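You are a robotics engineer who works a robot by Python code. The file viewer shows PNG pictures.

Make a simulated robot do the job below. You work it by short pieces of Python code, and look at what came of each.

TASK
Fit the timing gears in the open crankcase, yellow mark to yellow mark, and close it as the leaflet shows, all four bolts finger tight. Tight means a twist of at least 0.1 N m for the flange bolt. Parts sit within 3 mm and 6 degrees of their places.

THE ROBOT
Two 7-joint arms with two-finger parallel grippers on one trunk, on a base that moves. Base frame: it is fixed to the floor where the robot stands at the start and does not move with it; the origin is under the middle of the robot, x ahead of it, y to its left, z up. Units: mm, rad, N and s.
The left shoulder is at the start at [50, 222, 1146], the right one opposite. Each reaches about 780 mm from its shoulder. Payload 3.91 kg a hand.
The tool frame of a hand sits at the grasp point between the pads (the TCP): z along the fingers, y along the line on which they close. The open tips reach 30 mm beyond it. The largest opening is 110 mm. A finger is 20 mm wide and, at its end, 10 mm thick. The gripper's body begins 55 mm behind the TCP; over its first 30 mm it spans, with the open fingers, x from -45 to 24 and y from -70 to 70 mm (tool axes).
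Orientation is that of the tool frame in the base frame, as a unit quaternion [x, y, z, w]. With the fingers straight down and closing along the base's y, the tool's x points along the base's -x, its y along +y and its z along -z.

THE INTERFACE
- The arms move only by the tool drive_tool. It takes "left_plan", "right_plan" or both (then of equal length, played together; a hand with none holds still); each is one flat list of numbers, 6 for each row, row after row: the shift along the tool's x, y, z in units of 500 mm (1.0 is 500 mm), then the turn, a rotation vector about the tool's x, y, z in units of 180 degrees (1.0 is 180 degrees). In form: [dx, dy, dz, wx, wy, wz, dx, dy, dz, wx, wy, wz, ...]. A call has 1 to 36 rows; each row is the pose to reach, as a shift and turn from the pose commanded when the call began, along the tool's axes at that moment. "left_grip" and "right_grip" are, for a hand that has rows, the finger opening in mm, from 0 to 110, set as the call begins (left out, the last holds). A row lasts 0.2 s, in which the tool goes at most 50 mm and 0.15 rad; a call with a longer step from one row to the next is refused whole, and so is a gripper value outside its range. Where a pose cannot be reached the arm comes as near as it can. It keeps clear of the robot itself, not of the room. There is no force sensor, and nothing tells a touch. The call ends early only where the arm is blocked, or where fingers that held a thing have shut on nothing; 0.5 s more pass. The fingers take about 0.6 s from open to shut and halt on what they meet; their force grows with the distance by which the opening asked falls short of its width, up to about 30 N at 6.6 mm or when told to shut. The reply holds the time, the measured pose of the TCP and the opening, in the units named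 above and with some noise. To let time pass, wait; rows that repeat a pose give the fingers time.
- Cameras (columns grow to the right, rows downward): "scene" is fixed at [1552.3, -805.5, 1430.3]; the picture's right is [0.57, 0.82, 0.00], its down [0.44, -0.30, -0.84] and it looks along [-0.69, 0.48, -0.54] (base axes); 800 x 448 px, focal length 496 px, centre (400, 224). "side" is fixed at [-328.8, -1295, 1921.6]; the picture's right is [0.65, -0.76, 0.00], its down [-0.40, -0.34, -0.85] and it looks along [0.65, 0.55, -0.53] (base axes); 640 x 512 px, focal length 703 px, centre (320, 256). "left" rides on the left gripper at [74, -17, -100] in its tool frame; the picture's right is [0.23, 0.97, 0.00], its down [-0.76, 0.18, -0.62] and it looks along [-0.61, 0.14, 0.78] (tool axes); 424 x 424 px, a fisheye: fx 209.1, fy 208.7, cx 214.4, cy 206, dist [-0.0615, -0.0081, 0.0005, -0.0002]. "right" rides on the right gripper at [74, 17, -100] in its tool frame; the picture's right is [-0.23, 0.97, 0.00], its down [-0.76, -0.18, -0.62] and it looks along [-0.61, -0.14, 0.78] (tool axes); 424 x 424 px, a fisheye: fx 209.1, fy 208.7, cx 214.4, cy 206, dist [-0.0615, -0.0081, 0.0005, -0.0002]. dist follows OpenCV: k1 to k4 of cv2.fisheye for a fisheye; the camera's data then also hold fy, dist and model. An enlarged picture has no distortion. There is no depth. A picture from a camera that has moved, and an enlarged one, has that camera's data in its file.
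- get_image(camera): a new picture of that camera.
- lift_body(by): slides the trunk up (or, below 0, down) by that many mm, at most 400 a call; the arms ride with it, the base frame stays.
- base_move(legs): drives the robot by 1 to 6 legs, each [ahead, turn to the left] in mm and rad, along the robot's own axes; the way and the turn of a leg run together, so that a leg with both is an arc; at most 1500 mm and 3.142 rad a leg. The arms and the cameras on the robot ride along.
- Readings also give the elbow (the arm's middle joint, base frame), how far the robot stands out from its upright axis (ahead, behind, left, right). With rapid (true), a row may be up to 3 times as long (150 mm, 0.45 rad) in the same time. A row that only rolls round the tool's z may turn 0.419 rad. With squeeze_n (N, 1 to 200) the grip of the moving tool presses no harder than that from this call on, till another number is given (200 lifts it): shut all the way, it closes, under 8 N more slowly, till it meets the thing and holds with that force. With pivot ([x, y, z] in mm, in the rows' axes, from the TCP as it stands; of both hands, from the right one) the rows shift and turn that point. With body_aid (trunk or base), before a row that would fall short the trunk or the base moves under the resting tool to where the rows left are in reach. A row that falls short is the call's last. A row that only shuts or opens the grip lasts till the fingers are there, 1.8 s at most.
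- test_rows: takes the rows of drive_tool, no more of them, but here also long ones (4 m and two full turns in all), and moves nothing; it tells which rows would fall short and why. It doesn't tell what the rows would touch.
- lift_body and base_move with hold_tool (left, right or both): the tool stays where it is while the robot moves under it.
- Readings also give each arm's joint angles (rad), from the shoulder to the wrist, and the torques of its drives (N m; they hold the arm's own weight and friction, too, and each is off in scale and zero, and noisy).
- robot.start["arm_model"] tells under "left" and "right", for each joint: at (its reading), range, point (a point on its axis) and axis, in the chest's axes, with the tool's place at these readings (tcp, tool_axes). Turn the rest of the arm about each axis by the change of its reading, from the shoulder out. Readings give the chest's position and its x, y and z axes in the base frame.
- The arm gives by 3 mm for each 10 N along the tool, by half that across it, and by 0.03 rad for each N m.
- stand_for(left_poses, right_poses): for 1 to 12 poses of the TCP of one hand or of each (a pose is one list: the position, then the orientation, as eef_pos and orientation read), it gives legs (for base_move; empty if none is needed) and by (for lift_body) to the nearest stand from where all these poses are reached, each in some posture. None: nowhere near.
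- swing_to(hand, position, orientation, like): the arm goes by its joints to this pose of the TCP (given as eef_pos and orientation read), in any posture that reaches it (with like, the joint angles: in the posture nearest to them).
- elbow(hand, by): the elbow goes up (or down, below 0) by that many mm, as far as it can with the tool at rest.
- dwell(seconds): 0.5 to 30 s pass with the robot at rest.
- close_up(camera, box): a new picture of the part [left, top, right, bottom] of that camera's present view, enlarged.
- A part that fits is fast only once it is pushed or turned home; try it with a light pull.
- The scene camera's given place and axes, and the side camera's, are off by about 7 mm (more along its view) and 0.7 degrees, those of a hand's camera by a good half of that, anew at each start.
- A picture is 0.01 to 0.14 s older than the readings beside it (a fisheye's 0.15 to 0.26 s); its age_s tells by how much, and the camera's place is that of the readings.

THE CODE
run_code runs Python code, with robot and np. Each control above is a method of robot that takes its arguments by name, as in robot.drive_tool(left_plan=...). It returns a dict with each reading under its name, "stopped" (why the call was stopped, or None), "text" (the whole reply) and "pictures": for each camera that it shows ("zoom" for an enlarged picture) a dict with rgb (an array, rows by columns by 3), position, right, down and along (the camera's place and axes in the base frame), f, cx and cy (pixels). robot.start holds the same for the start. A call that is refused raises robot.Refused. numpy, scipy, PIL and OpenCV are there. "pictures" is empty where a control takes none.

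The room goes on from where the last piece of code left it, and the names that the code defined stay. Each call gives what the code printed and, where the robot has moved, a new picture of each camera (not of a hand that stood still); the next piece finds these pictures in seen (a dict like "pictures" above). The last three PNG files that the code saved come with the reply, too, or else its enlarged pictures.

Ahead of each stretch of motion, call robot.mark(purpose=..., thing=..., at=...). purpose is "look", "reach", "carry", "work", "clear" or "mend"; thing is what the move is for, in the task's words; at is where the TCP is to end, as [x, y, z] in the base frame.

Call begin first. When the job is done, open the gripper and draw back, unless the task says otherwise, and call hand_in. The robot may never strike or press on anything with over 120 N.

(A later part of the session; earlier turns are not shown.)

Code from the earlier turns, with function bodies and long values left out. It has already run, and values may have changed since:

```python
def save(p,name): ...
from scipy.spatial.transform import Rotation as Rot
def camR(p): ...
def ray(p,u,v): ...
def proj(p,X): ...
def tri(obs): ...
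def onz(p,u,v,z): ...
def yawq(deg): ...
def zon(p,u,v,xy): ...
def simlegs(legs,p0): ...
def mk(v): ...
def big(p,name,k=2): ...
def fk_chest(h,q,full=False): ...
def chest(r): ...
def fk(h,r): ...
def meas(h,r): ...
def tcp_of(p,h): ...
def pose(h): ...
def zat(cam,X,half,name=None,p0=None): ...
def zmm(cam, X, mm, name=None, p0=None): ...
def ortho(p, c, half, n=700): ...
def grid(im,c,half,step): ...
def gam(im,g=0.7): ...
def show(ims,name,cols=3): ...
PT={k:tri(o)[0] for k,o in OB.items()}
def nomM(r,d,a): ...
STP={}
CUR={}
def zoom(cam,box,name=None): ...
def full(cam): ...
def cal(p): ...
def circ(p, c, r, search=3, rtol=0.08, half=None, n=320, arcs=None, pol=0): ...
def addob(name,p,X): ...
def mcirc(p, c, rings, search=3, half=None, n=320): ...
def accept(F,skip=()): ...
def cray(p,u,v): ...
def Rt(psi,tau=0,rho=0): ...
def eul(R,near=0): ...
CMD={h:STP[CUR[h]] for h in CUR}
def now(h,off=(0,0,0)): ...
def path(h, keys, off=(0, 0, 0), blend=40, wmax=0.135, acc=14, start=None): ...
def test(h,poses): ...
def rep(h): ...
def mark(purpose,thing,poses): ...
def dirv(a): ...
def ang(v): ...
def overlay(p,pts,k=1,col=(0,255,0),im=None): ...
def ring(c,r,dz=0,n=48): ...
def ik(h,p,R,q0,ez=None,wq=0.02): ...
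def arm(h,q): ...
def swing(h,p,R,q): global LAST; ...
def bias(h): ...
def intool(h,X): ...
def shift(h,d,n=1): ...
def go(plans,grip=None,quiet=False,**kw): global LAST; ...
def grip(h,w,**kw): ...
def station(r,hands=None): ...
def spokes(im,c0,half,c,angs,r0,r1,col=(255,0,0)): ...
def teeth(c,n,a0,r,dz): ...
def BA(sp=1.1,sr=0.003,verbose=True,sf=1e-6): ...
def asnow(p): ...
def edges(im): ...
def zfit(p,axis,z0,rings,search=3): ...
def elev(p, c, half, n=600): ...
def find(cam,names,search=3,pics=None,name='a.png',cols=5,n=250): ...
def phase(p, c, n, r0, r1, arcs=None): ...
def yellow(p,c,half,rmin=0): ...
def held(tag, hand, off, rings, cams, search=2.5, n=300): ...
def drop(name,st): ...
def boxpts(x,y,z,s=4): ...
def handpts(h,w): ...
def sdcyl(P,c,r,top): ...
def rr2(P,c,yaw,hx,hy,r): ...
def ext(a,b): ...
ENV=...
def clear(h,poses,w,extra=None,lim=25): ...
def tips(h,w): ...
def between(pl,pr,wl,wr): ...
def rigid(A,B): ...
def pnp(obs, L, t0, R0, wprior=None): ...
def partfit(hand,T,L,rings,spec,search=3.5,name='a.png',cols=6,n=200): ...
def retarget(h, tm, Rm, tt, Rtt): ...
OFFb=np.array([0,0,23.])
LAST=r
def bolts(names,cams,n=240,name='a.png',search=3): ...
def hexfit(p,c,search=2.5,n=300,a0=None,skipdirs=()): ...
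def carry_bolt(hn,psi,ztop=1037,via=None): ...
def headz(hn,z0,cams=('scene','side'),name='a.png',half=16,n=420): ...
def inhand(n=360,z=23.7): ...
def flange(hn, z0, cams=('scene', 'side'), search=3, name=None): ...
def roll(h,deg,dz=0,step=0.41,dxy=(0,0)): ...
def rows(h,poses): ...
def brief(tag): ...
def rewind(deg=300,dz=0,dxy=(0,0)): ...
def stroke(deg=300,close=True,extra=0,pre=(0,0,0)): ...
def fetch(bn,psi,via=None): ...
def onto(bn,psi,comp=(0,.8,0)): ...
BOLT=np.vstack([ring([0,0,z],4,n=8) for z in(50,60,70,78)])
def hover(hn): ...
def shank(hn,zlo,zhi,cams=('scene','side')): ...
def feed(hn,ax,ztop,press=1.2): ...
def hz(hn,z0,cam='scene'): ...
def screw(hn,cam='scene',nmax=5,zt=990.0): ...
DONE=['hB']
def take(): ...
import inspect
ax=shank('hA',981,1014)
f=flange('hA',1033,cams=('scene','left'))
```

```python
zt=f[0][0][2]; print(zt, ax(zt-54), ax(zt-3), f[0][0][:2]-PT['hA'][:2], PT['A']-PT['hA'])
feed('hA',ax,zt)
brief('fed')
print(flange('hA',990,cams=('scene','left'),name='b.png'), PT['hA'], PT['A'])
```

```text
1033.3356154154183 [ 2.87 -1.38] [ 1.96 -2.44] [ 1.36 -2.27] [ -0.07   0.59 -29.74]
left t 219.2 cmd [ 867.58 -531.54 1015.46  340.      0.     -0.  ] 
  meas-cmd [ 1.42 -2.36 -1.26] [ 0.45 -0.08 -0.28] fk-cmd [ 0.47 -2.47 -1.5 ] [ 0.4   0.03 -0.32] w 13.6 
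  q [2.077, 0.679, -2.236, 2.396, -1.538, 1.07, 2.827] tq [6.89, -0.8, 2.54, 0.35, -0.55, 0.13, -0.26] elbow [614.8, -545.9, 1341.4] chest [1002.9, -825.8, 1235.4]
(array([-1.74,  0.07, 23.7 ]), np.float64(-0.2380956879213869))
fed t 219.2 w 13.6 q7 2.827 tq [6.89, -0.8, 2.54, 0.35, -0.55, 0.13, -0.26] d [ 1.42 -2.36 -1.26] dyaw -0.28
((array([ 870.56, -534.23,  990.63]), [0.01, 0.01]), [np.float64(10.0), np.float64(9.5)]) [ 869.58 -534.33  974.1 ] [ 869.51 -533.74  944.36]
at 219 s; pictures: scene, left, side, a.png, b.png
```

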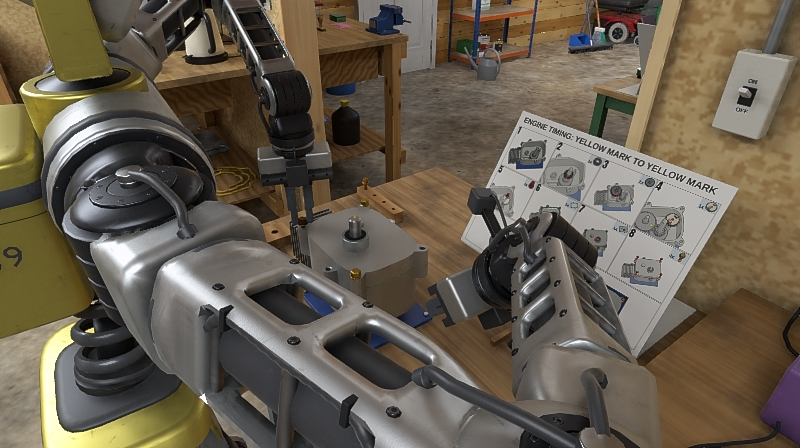

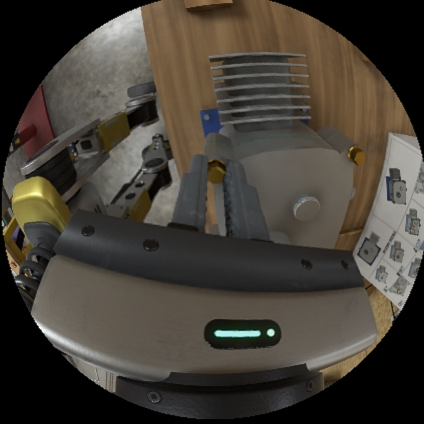

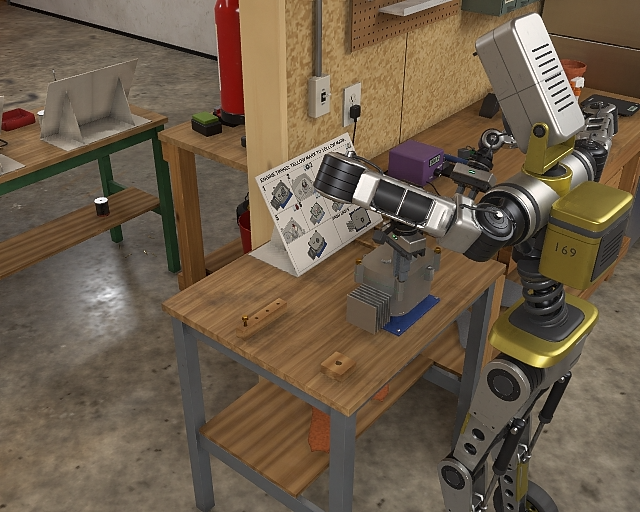

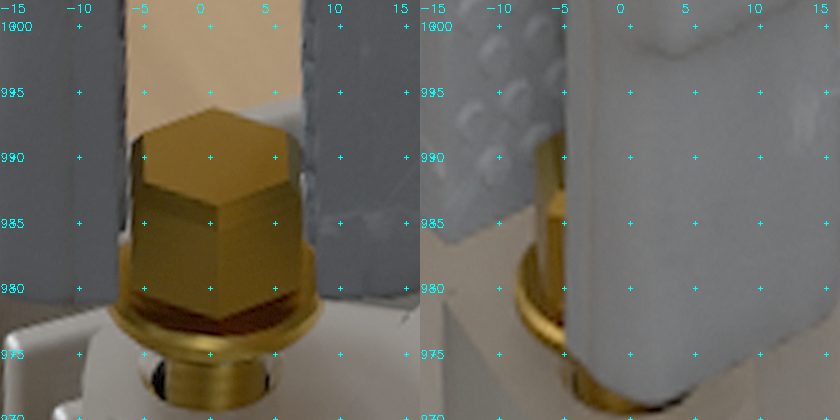

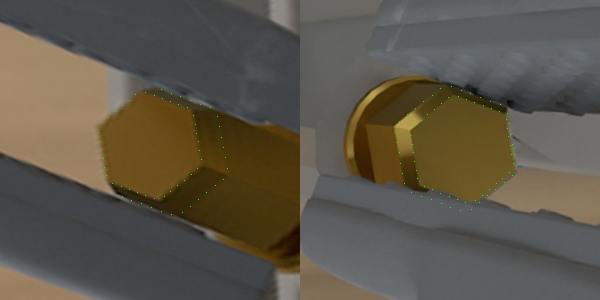

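```python
robot.mark(purpose='work',thing='flange bolt',at=[float(v) for v in CMD['left'][0]-[0,0,5]])
screw('hA')
```

```text
every row is in reach 223.0 {'case': (5.4, 13)}
turn t 222.4 w 13.6 q7 -2.398 tq [7.96, -1.25, 3.83, -0.36, -1.14, 0.09, -0.23] d [ 1.02 -3.56 -1.32] dyaw 0.13
  held (array([-1.7 ,  0.06, 23.7 ]), np.float64(0.42733770091598444))
back t 226.0 w 21.4 q7 2.831 tq [7.81, -1.96, 3.11, 0.8, -0.11, 0.11, -0.23] d [ 1.22 -1.16 -0.52] dyaw 0.19
  open (array([-1.05, -0.62, 23.7 ]), np.float64(6.73001840066199)) (array([ 869.59, -533.85,  988.93]), np.float64(10.440000000000001))
turn t 229.7 w 13.7 q7 -2.41 tq [7.05, -0.67, 2.11, 0.22, -1.02, 0.06, -0.18] d [ 2.06 -3.38 -0.98] dyaw -0.27
  held (array([-0.77, -0.35, 23.7 ]), np.float64(1.3085888637469765))
back t 233.4 w 21.5 q7 2.834 tq [7.29, -1.2, 3.29, 0.2, -0.24, 0.04, -0.26] d [ 1.76 -1.08  0.12] dyaw -0.04
  open (array([-1.11, -1.11, 23.69]), np.float64(2.036612664275509)) (array([ 869.59, -533.84,  987.94]), np.float64(9.96))
turn t 237.0 w 13.7 q7 -2.405 tq [7.53, -1.52, 2.89, -0.34, -0.64, 0.3, -0.22] d [ 0.05 -2.25 -0.54] dyaw -0.12
  held (array([-1.02, -0.25, 23.71]), np.float64(1.1619342378224786))
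back t 240.6 w 21.5 q7 2.84 tq [6.79, -1.74, 3.94, 1.22, -0.17, 0.07, -0.19] d [ 0.35 -1.15 -1.14] dyaw 0.08
  open (array([-0.59,  0.66, 23.7 ]), np.float64(4.9233071936898085)) (array([ 869.59, -533.84,  986.89]), np.float64(11.040000000000001))
turn t 244.2 w 13.8 q7 -2.396 tq [7.56, -1.82, 3.05, 1.35, -0.22, 0.08, -0.17] d [ 0.89 -2.85 -1.2 ] dyaw -0.38
  held (array([-0.93, -0.22, 23.71]), np.float64(0.9355821796140731))
back t 247.7 w 21.8 q7 2.838 tq [7.13, -0.31, 2.79, 0.96, -0.21, 0.02, -0.32] d [ 0.29 -0.65 -1.2 ] dyaw 0.08
  open (array([-0.18, -1.02, 23.7 ]), np.float64(0.9631900668642075)) (array([ 869.59, -533.84,  985.84]), np.float64(9.96))
turn t 251.4 w 12.1 q7 -2.389 tq [7.66, -1.03, 2.02, 1.66, -0.38, 0.57, -0.4] d [ 1.9  -0.72 -0.26] dyaw 0.24
  held (array([ 0.15, -0.27, 23.7 ]), np.float64(-23.680681453885413))
resistance
at 251 s; pictures: scene, left, side, b.png, a.png
```

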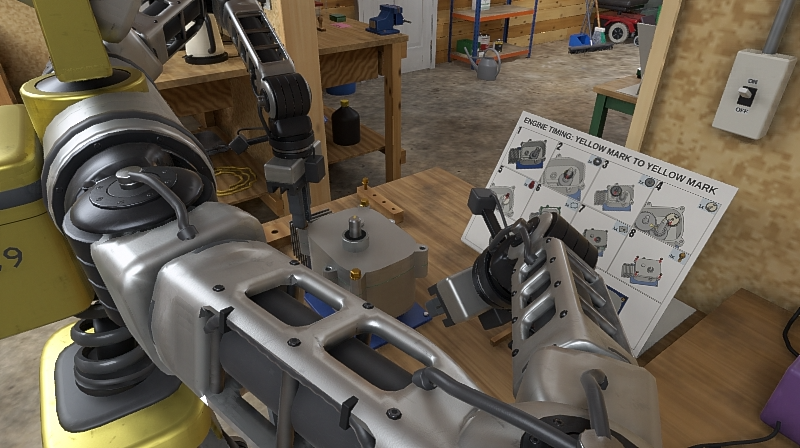

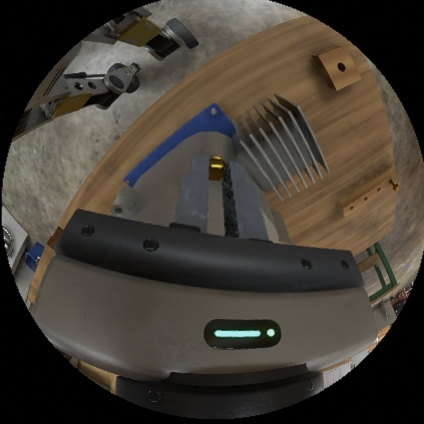

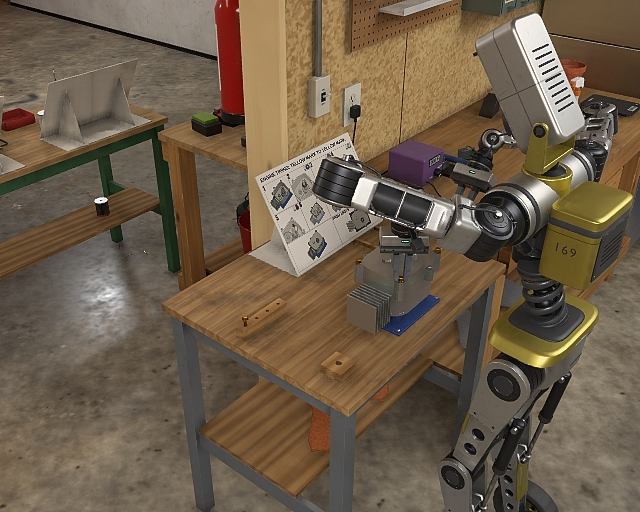

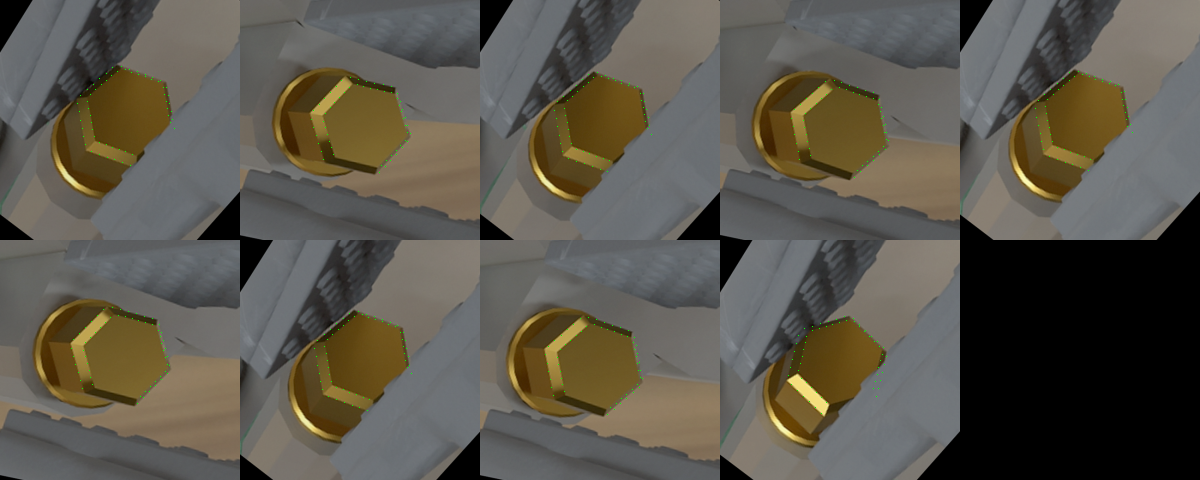

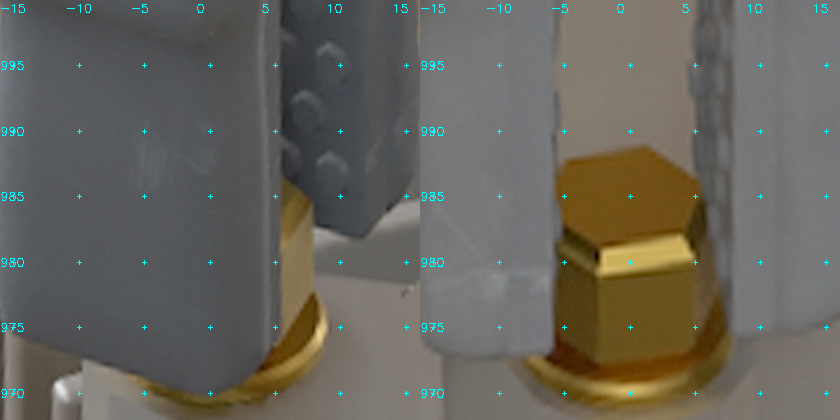

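```python
tq=[]
for i in range(8):
    r=robot.get_image(camera='left')
    k=[k for k in r if 'torque' in k and 'left' in k]
    if k: tq.append(r[k[0]][6])
print(k,np.round(tq,2),np.mean(tq) if tq else list(r.keys()))
print(hz('hA',985,'side')[:2], now('left',OFFb))
n0=now('left',OFFb); B=PT['b1']; psi=211.5
for via in [(720,-370),(700,-355)]:
    via=np.array(via,float); zc=1015
    kl=[(np.r_[n0[:2],zc,n0[3]+6,0,0],22,18),(np.r_[via,zc-10,n0[3]+.65*(psi-n0[3]),0,0],42,80),(np.r_[B+[0,0,24],psi,0,0],26)]
    pl=path('left',kl,OFFb,acc=10); print(len(pl),test('left',pl),clear('left',pl,24))
```

```text
[] [] ['stopped', 'text', 'taken', 'pictures']
(array([ 869.48, -533.88,  984.83]), np.float64(45.96)) [ 867.3  -533.08  988.56   40.      0.     -0.  ]
25 every row is in reach {'case': (12.5, 0), 'bolts': (16.2, 24)}
25 every row is in reach {'case': (12.6, 0), 'bolts': (16.2, 24)}
at 251 s; pictures: scene, side, 1199_zoom.png
```

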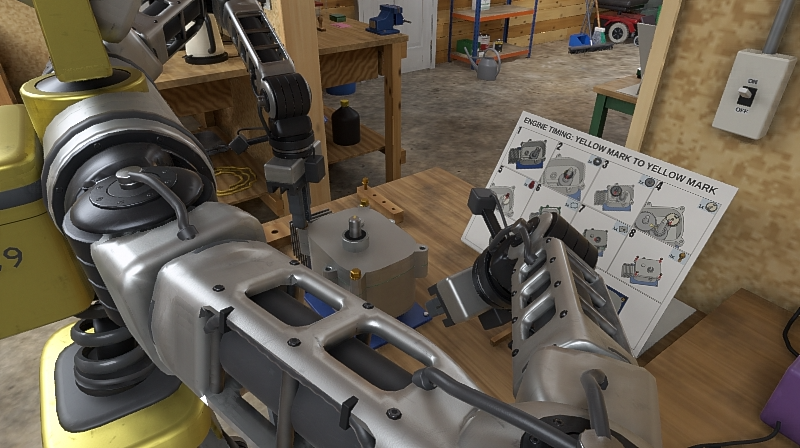

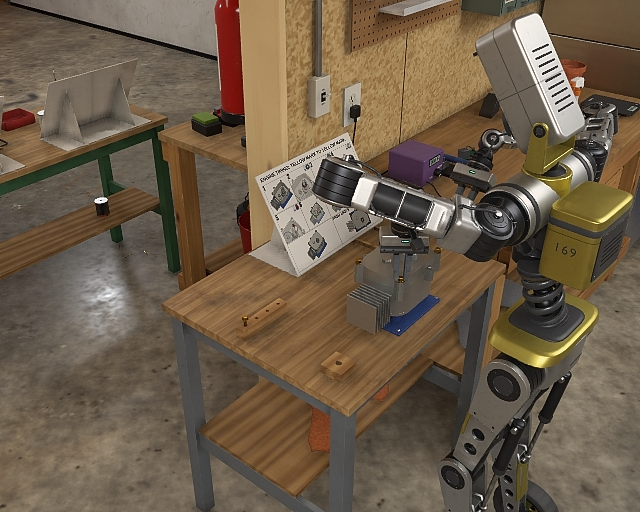

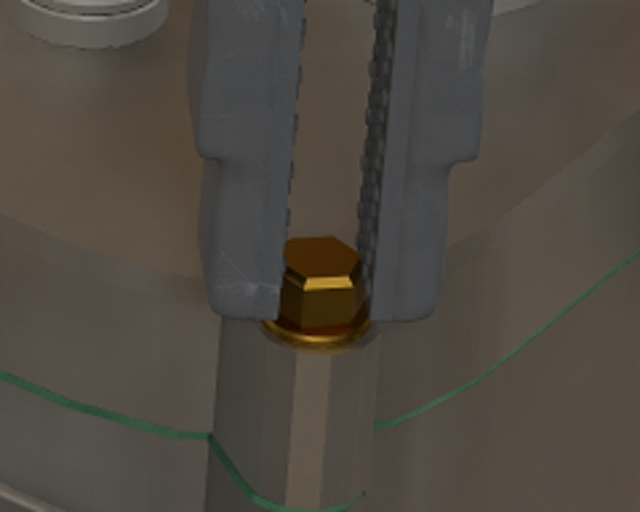

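```python
fetch('b1',211.5,via=(705,-358))
DONE.append('hA')
print(hz('hA',985,'side')[:2])
bolts(['b1'],['left'],search=4); BA(verbose=False); print(PT['b1'], bias('left'))
```

```text
25 every row is in reach {'case': (12.5, 0), 'bolts': (16.2, 24)}
open t 252.0 w 24.1 q7 -2.4 tq [7.46, -1.11, 3.39, 1.18, -0.16, 0.07, -0.07] d [ 0.3  -0.92 -2.06] dyaw -0.27
(array([-2.07, -1.17, 23.7 ]), np.float64(-22.69166036560324))
left t 257.3 cmd [ 612.31 -258.46  925.2   211.5     0.     -0.  ] 
  meas-cmd [ 0.29 -0.74 -0.8 ] [ 0.17 -0.19  0.08] fk-cmd [ 1.11 -0.71 -0.79] [ 0.2  -0.24  0.05] w 24.1 
  q [1.548, 0.728, -2.077, 0.857, -1.22, 1.169, -0.927] tq [12.07, 0.09, 2.97, -0.61, -0.21, -0.11, -0.26] elbow [603.4, -533.5, 1219.6] chest [1003.9, -824.9, 1234.8]
(array([ 869.51, -533.93,  984.8 ]), np.float64(48.0))
b1 left [ 610.31 -257.06  878.2 ] [-2.   1.4] 2.7 0.97
cost 75.9 n 303 f% [-0.  0. -0. -0.] AD 171.11 AB 125.10 worst [(('tool', 'scene', ('left', -1)), 1.76), (('tool', 'side', ('right', 4)), 1.28), (('tool', 'scene', ('right', -1)), 1.02), (('g_A', 'side', None), 0.94), (('tool', 'scene', ('left', -1)), 0.9)]
[ 612.09 -258.33  878.15] [ 1.98 -1.96 -0.92]
at 257 s; pictures: scene, left, side, a.png
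```

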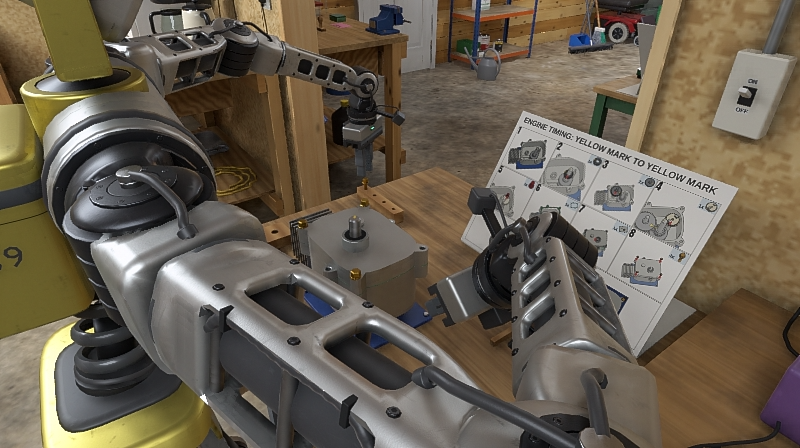

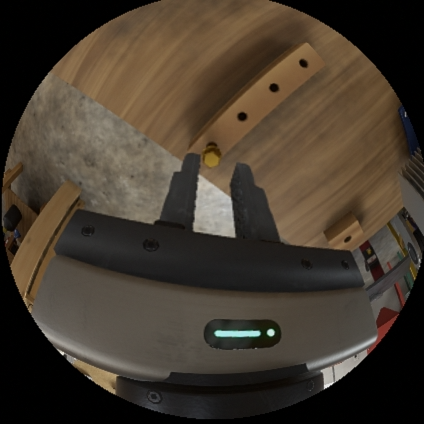

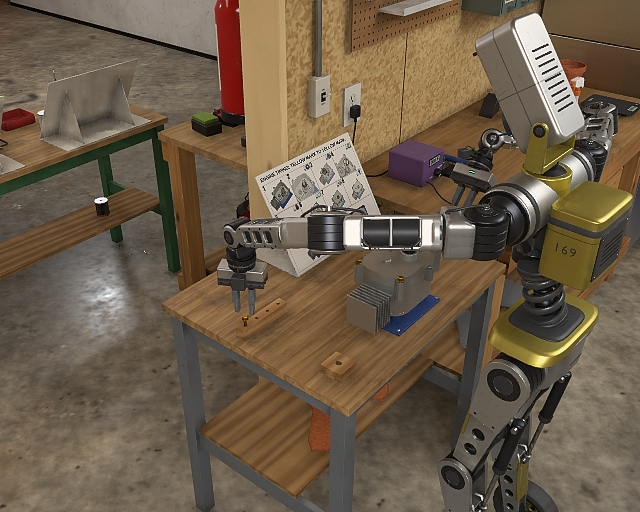

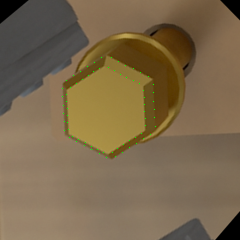

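```python
onto('b1',212.2,comp=(-0.6,0.3,0))
```

```text
left t 258.3 cmd [ 610.71 -256.67  902.56  212.2     0.     -0.  ] 
  meas-cmd [0.69 0.37 0.24] [ 0.44  0.13 -0.15] fk-cmd [ 3.38 -1.26 -0.12] [ 0.4   0.12 -0.27] w 24.1 
  q [1.492, 0.698, -2.07, 0.805, -1.216, 1.133, -0.937] tq [12.79, 1.22, 1.98, -0.32, -0.23, -0.12, -0.17] elbow [611.1, -523.8, 1206.8] chest [1003.9, -824.9, 1234.8]
(array([ 1.1 ,  1.14, 23.69]), np.float64(-1.0887059174913247))
at 258 s; pictures: scene, left, side, a.png, b.png
```

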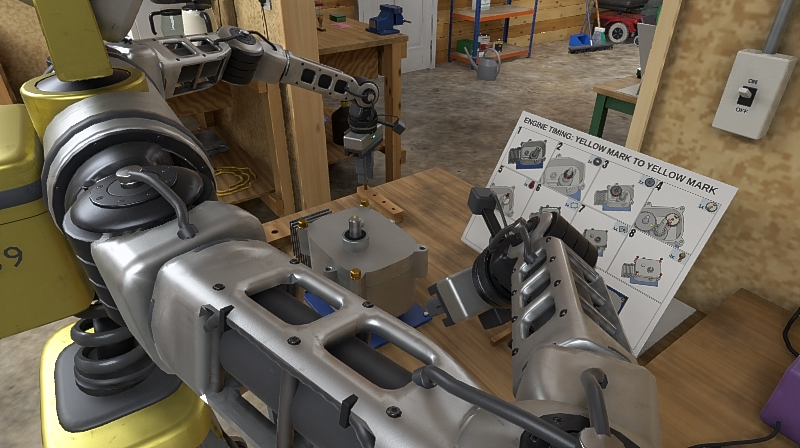

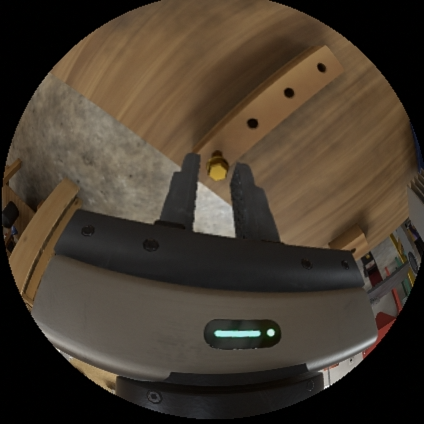

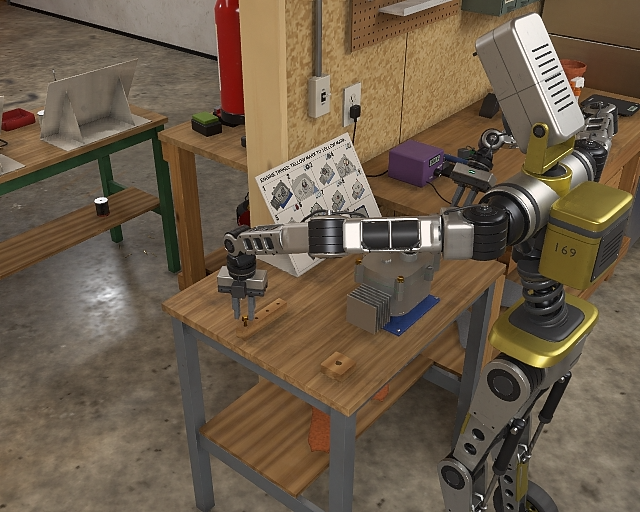

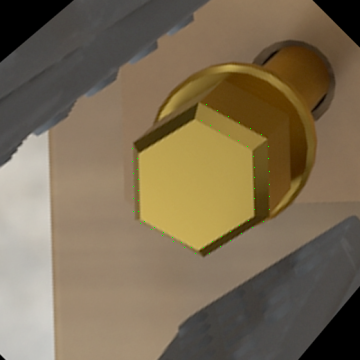

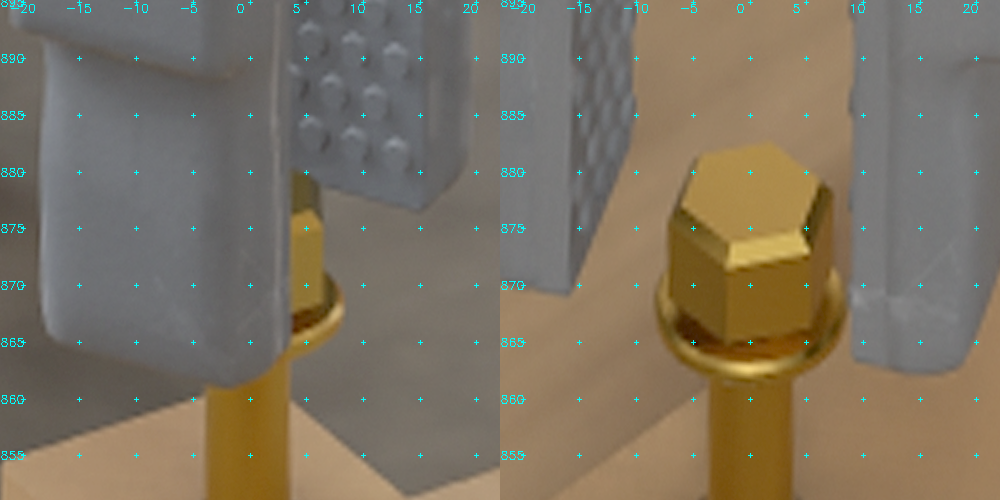

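```python
x,y=1.1+0.3,1.14-0.2
pl=shift('left',CMD['left'][1]@[x*.7,y,0.3]); go({'left':pl+pl},{'left':0},quiet=True); brief('grip'); ih=inhand(); print(ih[:2]); show([ih[2]],'a.png')
n0=now('left',OFFb); H=PT['hC']
for psi,via in ((345,(850,-320)),(335,(850,-320))):
    via=np.array(via,float); zc=1062
    pl=path('left',[(n0+[0,0,48,0,0,0],14,14),(np.r_[via,zc,n0[3]+.5*(psi-n0[3]),0,0],42,70),(np.r_[H[:2],zc,psi,0,0],40,14),(np.r_[H[:2],1037,psi,0,0],12)],OFFb,acc=10)
    print(len(pl),test('left',pl),clear('left',pl,13,BOLT),between(pl,[CMD['right']],13,22).min())
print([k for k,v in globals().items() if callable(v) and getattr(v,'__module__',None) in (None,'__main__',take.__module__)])
```

```text
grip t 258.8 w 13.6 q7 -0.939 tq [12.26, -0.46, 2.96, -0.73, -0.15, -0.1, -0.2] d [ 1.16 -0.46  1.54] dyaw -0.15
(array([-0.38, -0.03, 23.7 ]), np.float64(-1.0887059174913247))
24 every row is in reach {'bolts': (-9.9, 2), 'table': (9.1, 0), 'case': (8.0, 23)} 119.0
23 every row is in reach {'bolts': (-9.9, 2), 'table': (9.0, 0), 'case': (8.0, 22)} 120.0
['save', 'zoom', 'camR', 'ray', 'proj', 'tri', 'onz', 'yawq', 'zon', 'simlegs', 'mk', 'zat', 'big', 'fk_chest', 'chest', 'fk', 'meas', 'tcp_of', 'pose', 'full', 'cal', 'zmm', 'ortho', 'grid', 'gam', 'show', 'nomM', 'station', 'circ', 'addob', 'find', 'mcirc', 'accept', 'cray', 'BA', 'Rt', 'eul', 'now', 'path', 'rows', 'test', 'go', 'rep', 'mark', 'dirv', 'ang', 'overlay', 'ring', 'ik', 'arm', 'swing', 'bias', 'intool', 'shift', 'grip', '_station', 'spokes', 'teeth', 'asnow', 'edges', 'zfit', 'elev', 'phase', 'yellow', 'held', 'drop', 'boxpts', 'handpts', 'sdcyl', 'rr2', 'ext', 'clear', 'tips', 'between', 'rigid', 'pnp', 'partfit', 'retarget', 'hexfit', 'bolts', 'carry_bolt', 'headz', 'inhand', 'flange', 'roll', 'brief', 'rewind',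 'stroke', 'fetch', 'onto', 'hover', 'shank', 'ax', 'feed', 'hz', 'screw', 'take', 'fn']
at 259 s; pictures: scene, left, side, a.png
```

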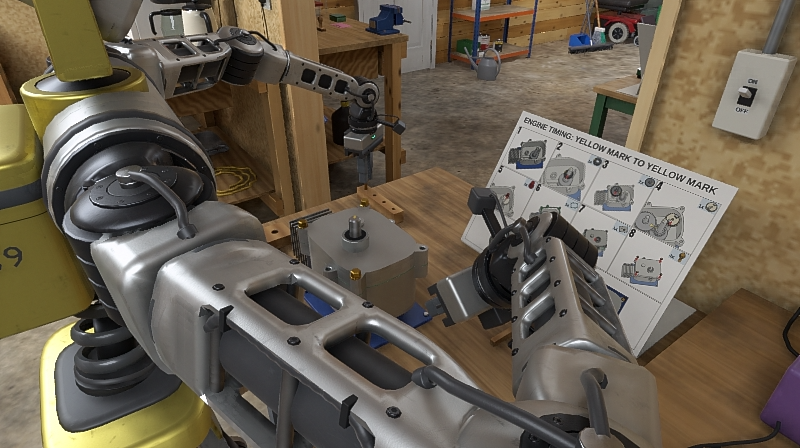

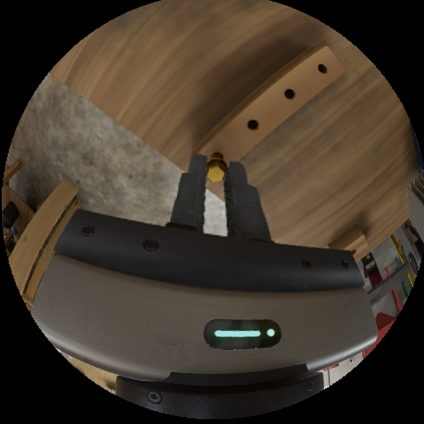

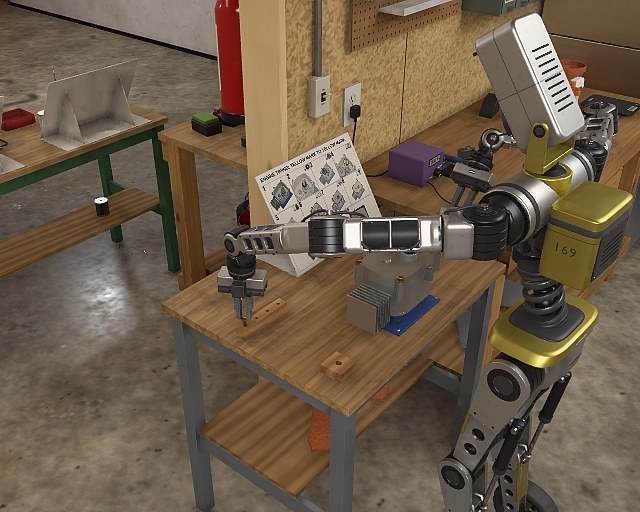

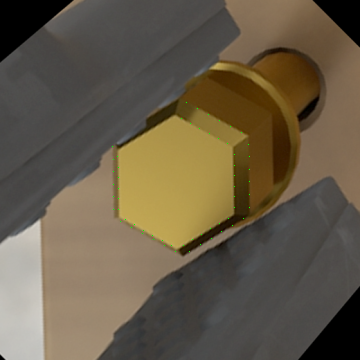

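```python
print(LAST['left_gripper_width'], inhand()[:2])
```

```text
13.6 (array([-0.38, -0.03, 23.7 ]), np.float64(-1.0887059174913247))
at 259 s; pictures: 1228_zoom.png
```

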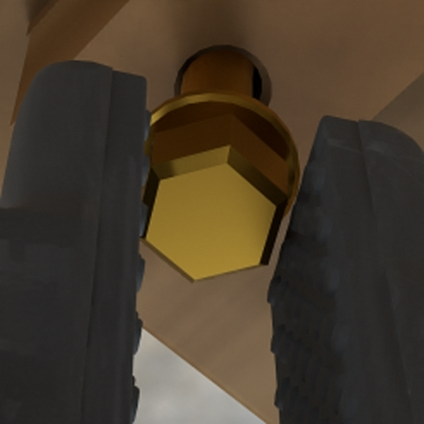

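```python
print([k for k in LAST if 'joint' in k or 'elbow' in k], list(ENV))
qk=[k for k in LAST if 'left' in k and 'joint' in k and 'torq' not in k][0]
for psi in (340,350,360,370,380):
    via=np.array((850,-320),float); zc=1062
    pl=path('left',[(n0+[0,0,48,0,0,0],14,14),(np.r_[via,zc,n0[3]+.5*(psi-n0[3]),0,0],42,70),(np.r_[H[:2],zc,psi,0,0],40,14),(np.r_[H[:2],1037,psi,0,0],12)],OFFb,acc=10)
    for ez in (1250,1330):
        q=np.array(LAST[qk])
        for p,R in pl[::2]+[pl[-1]]: q,e=ik('left',p,R,q,ez)
        q2,e=ik('left',pl[-1][0]-[0,0,47],pl[-1][1],q,ez)
        print(psi,ez,len(pl),np.round(q,2),round(q2[6],2),np.round(arm('left',q)[2][3]))
    p,R=pl[-1]; rl=[(p-[0,0,52],R@Rot.from_euler('z',a,degrees=True).as_matrix()) for a in range(0,301,10)]
    print('   ',test('left',pl),clear('left',pl,13,BOLT,60),clear('left',rl,22,None,60),between(rl,[CMD['right']],22,22).min())
```

```text
['left_joint angles', 'left_joint torques', 'left_elbow', 'right_joint angles', 'right_joint torques', 'right_elbow', "left joints allow a turn about the tool's z of"] ['crank', 'fins', 'leaflet', 'bolts', 'table', 'case', 'heads']
340 1250 23 [ 1.62  0.19 -1.58  1.56 -1.52  1.57  2.63] 2.62 [ 756. -471. 1250.]
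340 1330 23 [ 1.92  0.13 -1.95  1.56 -1.2   1.26  2.56] 2.54 [ 772. -485. 1330.]
    every row is in reach {'bolts': (-9.9, 2), 'table': (9.2, 0), 'case': (8.0, 22)} {'crank': (40.8, 5), 'case': (4.0, 0)} 68.0
350 1250 25 [ 1.62  0.19 -1.58  1.56 -1.52  1.57  2.8 ] 2.8 [ 756. -471. 1250.]
350 1330 25 [ 1.92  0.13 -1.95  1.56 -1.2   1.26  2.74] 2.72 [ 772. -485. 1330.]
    every row is in reach {'bolts': (-9.9, 2), 'table': (8.9, 0), 'case': (8.0, 24)} {'crank': (40.8, 6), 'case': (4.0, 0)} 68.0
360 1250 26 [ 1.62  0.19 -1.58  1.56 -1.52  1.57  2.97] 2.97 [ 756. -471. 1250.]
360 1330 26 [ 1.92  0.13 -1.95  1.56 -1.2   1.26  2.91] 2.89 [ 772. -485. 1330.]
    every row is in reach {'bolts': (-9.9, 2), 'table': (9.0, 0), 'case': (8.0, 25)} {'crank': (40.8, 7), 'case': (4.0, 0)} 68.0
370 1250 27 [ 2.1   0.04 -2.17  1.56 -0.96  1.09  2.98] 2.98 [ 796. -505. 1374.]
370 1330 27 [ 2.1   0.04 -2.17  1.56 -0.96  1.09  2.98] 2.98 [ 796. -505. 1374.]
    every row is in reach {'bolts': (-9.9, 2), 'table': (9.1, 0), 'case': (8.0, 26)} {'case': (4.0, 0), 'crank': (40.8, 8)} 68.0
380 1250 28 [ 2.25 -0.1  -2.38  1.56 -0.66  0.93  2.98] 2.98 [ 833. -531. 1410.]
380 1330 28 [ 2.25 -0.1  -2.38  1.56 -0.66  0.93  2.98] 2.98 [ 833. -531. 1410.]
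    every row is in reach {'bolts': (-9.9, 2), 'table': (9.2, 0), 'case': (8.0, 27)} {'case': (4.0, 0), 'crank': (40.8, 9)} 68.0
at 259 s; pictures: scene, side
```

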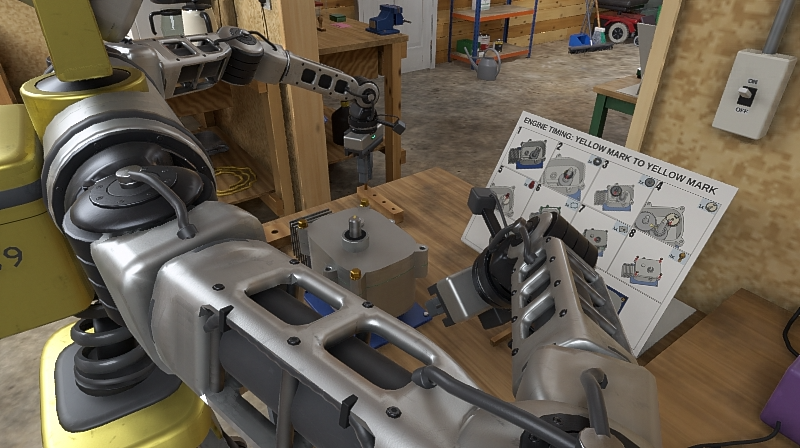

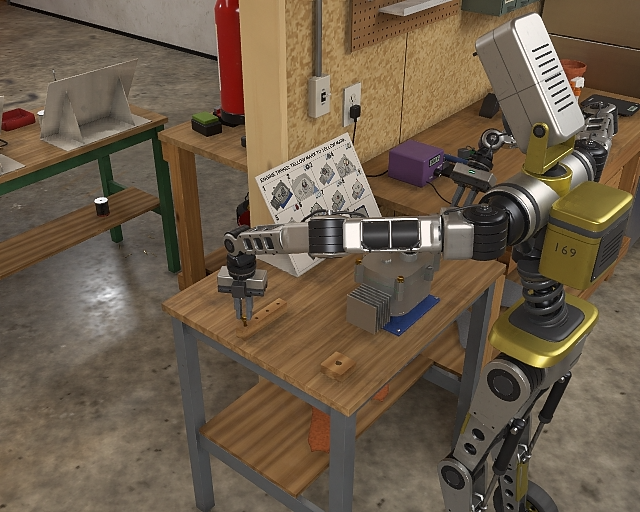

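```python
carry_bolt('hC',345,via=(850,-320))
hover('hC')
```

```text
24 every row is in reach {'bolts': (-9.9, 2), 'table': (9.1, 0), 'case': (8.0, 23)} 119.0
left t 263.9 cmd [1036.64 -403.7  1060.    345.      0.     -0.  ] 
  meas-cmd [ 1.56 -2.4  -1.4 ] [ 0.33 -0.16 -0.06] fk-cmd [ 2.16 -3.   -1.01] [ 0.3  -0.16 -0.12] w 13.6 
  q [2.124, 0.019, -2.199, 1.576, -0.93, 1.049, 2.538] tq [11.1, 2.76, 3.31, -1.87, -0.3, -0.05, -0.18] elbow [800.0, -509.4, 1382.0] chest [1004.0, -824.9, 1234.5]
(array([-0.36, -0.05, 23.7 ]), np.float64(-0.4197063327644841))
at 264 s; pictures: scene, left, side, a.png, b.png
```

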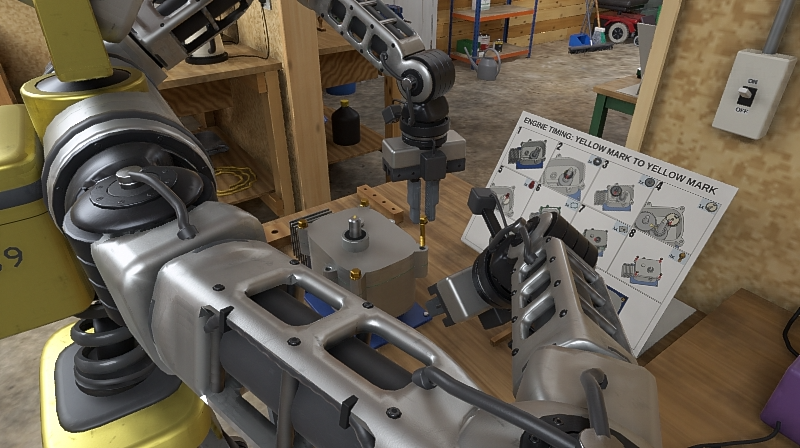

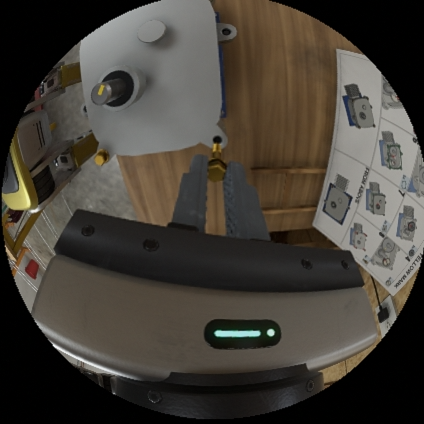

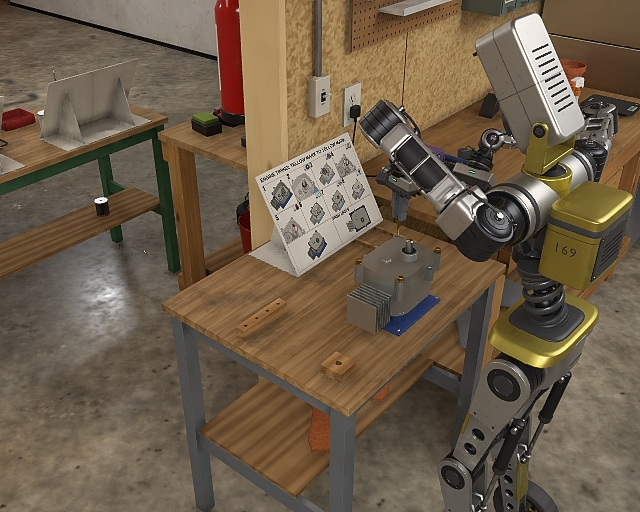

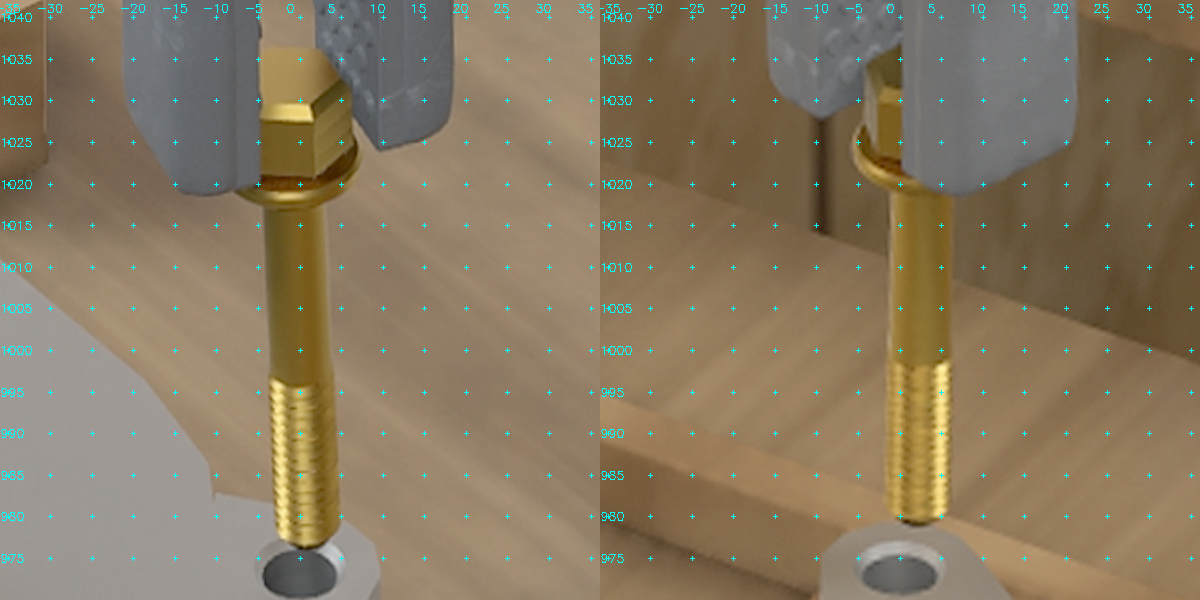

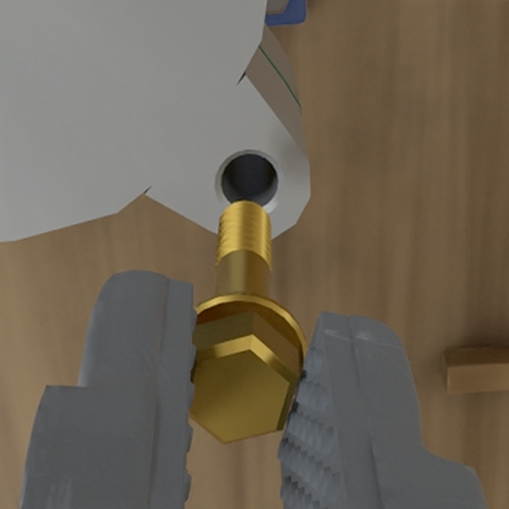

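```python
ax=shank('hC',982,1014)
f=flange('hC',1033,cams=('scene','left'),name='a.png'); zt=f[0][0][2]
print(f, ax(zt-54), ax(zt-3), f[0][0][:2]-PT['hC'][:2], PT['C']-PT['hC'])
```

```text
views [[0.3, -0.048], [2.25, 0.03]]
((array([1038.31, -406.43, 1034.89]), [0.4, 0.4]), [np.float64(21.0), np.float64(13.6)]) [ 2.45 -0.47] [ 1.56 -2.88] [ 1.66 -2.73] [  0.2   -0.03 -29.68]
at 264 s; pictures: a.png
```

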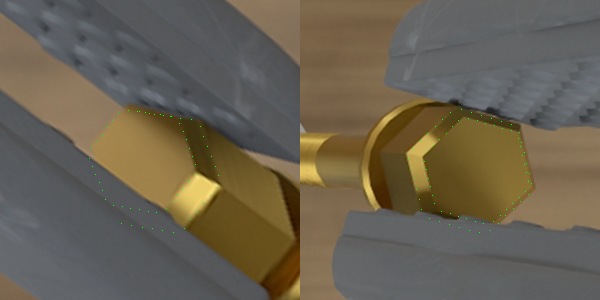

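```python
feed('hC',ax,zt-0.3)
brief('fed')
print(flange('hC',990,cams=('scene','left'),name='b.png'), PT['hC'], PT['C'])
```

```text
left t 266.3 cmd [1035.19 -400.85 1014.21  345.      0.     -0.  ] 
  meas-cmd [ 1.31 -2.65  1.99] [-0.13 -0.1  -0.17] fk-cmd [ 1.5  -3.27  0.32] [ 0.02 -0.19 -0.2 ] w 13.5 
  q [2.037, -0.012, -2.257, 1.555, -0.981, 0.97, 2.548] tq [9.78, 2.1, 2.23, -2.81, -0.88, -0.46, -0.27] elbow [807.7, -498.5, 1358.6] chest [1003.0, -826.2, 1234.8]
(array([-0.63, -0.1 , 23.7 ]), np.float64(-1.8657512083258325))
fed t 266.3 w 13.5 q7 2.548 tq [9.78, 2.1, 2.23, -2.81, -0.88, -0.46, -0.27] d [ 1.31 -2.65  1.99] dyaw -0.17
((array([1038.37, -403.63,  990.41]), [0.22, 0.22]), [np.float64(15.5), np.float64(12.0)]) [1036.64 -403.7   974.07] [1036.84 -403.73  944.39]
at 266 s; pictures: scene, left, side, a.png, b.png
```

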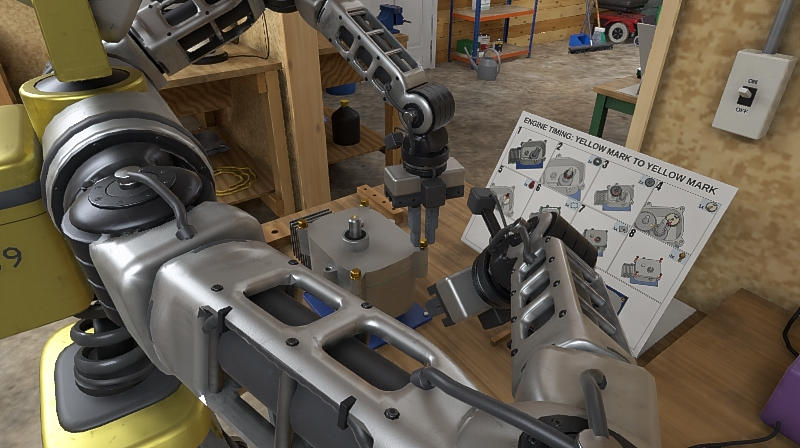

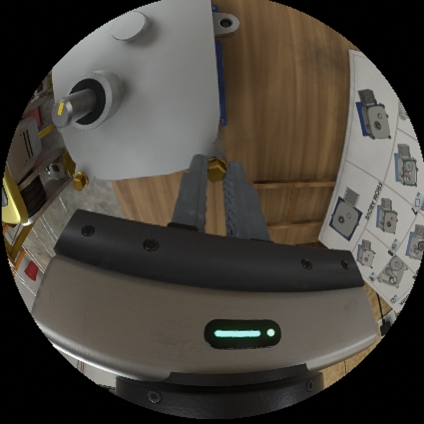

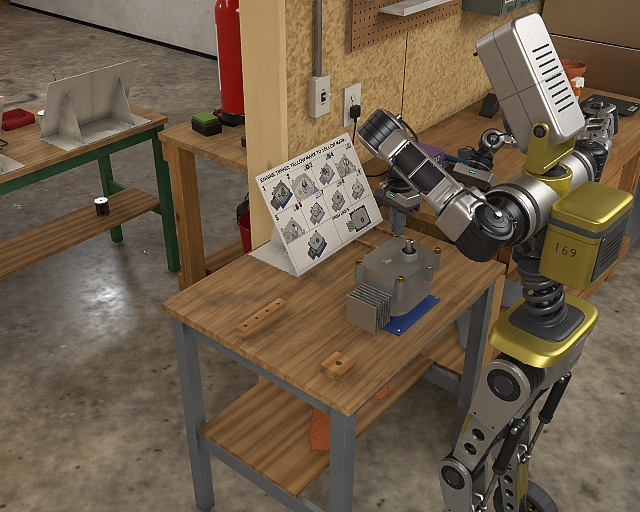

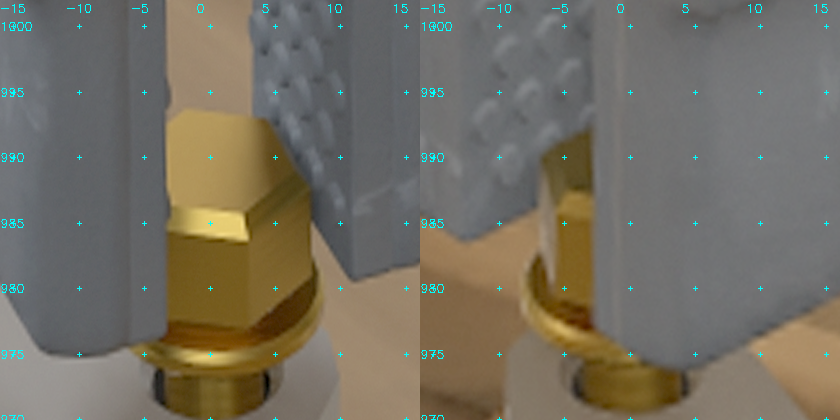

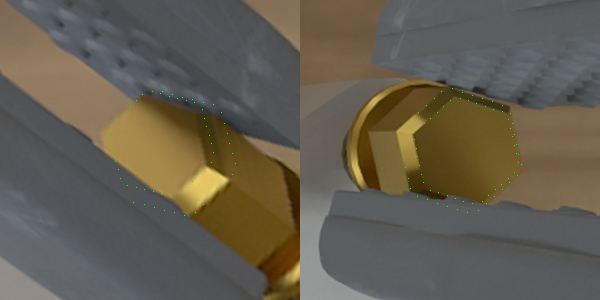

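```python
robot.mark(purpose='work',thing='flange bolt',at=[float(v) for v in CMD['left'][0]-[0,0,5]])
screw('hC')
```

```text
every row is in reach 69.0 {'case': (4.2, 13)}
turn t 269.5 w 13.5 q7 -2.534 tq [11.22, 1.44, 4.79, -2.04, -1.81, -0.73, -0.22] d [ 1.51 -3.45 -0.47] dyaw 0.03
  held (array([-0.65, -0.06, 23.7 ]), np.float64(-2.0681847823156545))
back t 273.2 w 21.5 q7 2.56 tq [11.51, 2.05, 3.65, -1.45, -0.17, 0.05, -0.2] d [ 0.81 -0.95 -0.17] dyaw 0.07
  open (array([-2.03, -0.56, 23.69]), np.float64(1.972538075375077)) (array([1036.89, -403.56,  988.82]), np.float64(13.920000000000002))
turn t 277.0 w 13.2 q7 -2.541 tq [12.87, 0.48, 5.35, -2.41, -1.66, -0.89, -0.22] d [-0.48 -3.87 -0.63] dyaw -0.44
  held (array([-1.76, -0.18, 23.69]), np.float64(-1.0010261815760941))
back t 280.7 w 21.3 q7 2.571 tq [10.85, 1.76, 3.51, -2.06, -0.13, 0.12, -0.25] d [ 1.82 -0.27  0.57] dyaw 0.05
  open (array([-0.42, -1.98, 23.69]), np.float64(-1.0127112381514962)) (array([1036.89, -403.56,  987.77]), np.float64(13.440000000000001))
turn t 284.0 w 13.4 q7 -2.532 tq [10.86, 0.71, 4.29, -0.65, -0.93, 0.12, -0.33] d [ 1.99 -2.32 -0.19] dyaw -0.18
  held (array([-0.34, -0.25, 23.7 ]), np.float64(-0.7763172833427063))
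back t 287.6 w 21.5 q7 2.592 tq [11.28, 2.42, 3.29, -0.88, -0.28, 0.02, -0.25] d [ 0.29 -1.42 -0.29] dyaw 0.18
  open (array([-1.56, -0.02, 23.7 ]), np.float64(-0.18150013816266863)) (array([1036.89, -403.56,  986.72]), np.float64(12.0))
turn t 291.2 w 13.5 q7 -2.524 tq [10.66, 0.62, 5.1, 0.37, -0.7, -0.19, -0.26] d [-0.24 -2.56 -0.35] dyaw 0.18
  held (array([-1.33, -0.23, 23.71]), np.float64(-1.6180474205939817))
back t 294.9 w 21.6 q7 2.599 tq [11.02, 2.25, 3.62, -0.84, -0.26, 0.04, -0.26] d [ 1.26 -1.66 -0.05] dyaw -0.06
  open (array([ 0.13, -0.51, 23.7 ]), np.float64(0.061571407558759006)) (array([1036.89, -403.56,  985.67]), np.float64(12.96))
turn t 298.6 w 11.9 q7 -2.517 tq [11.91, 0.82, 4.24, -0.12, -0.47, 0.43, -0.47] d [ 1.52 -2.19  0.3 ] dyaw 0.28
  held (array([-1.02, -0.15, 23.71]), np.float64(-24.76314885745562))
resistance
at 299 s; pictures: scene, left, side, b.png, a.png
```

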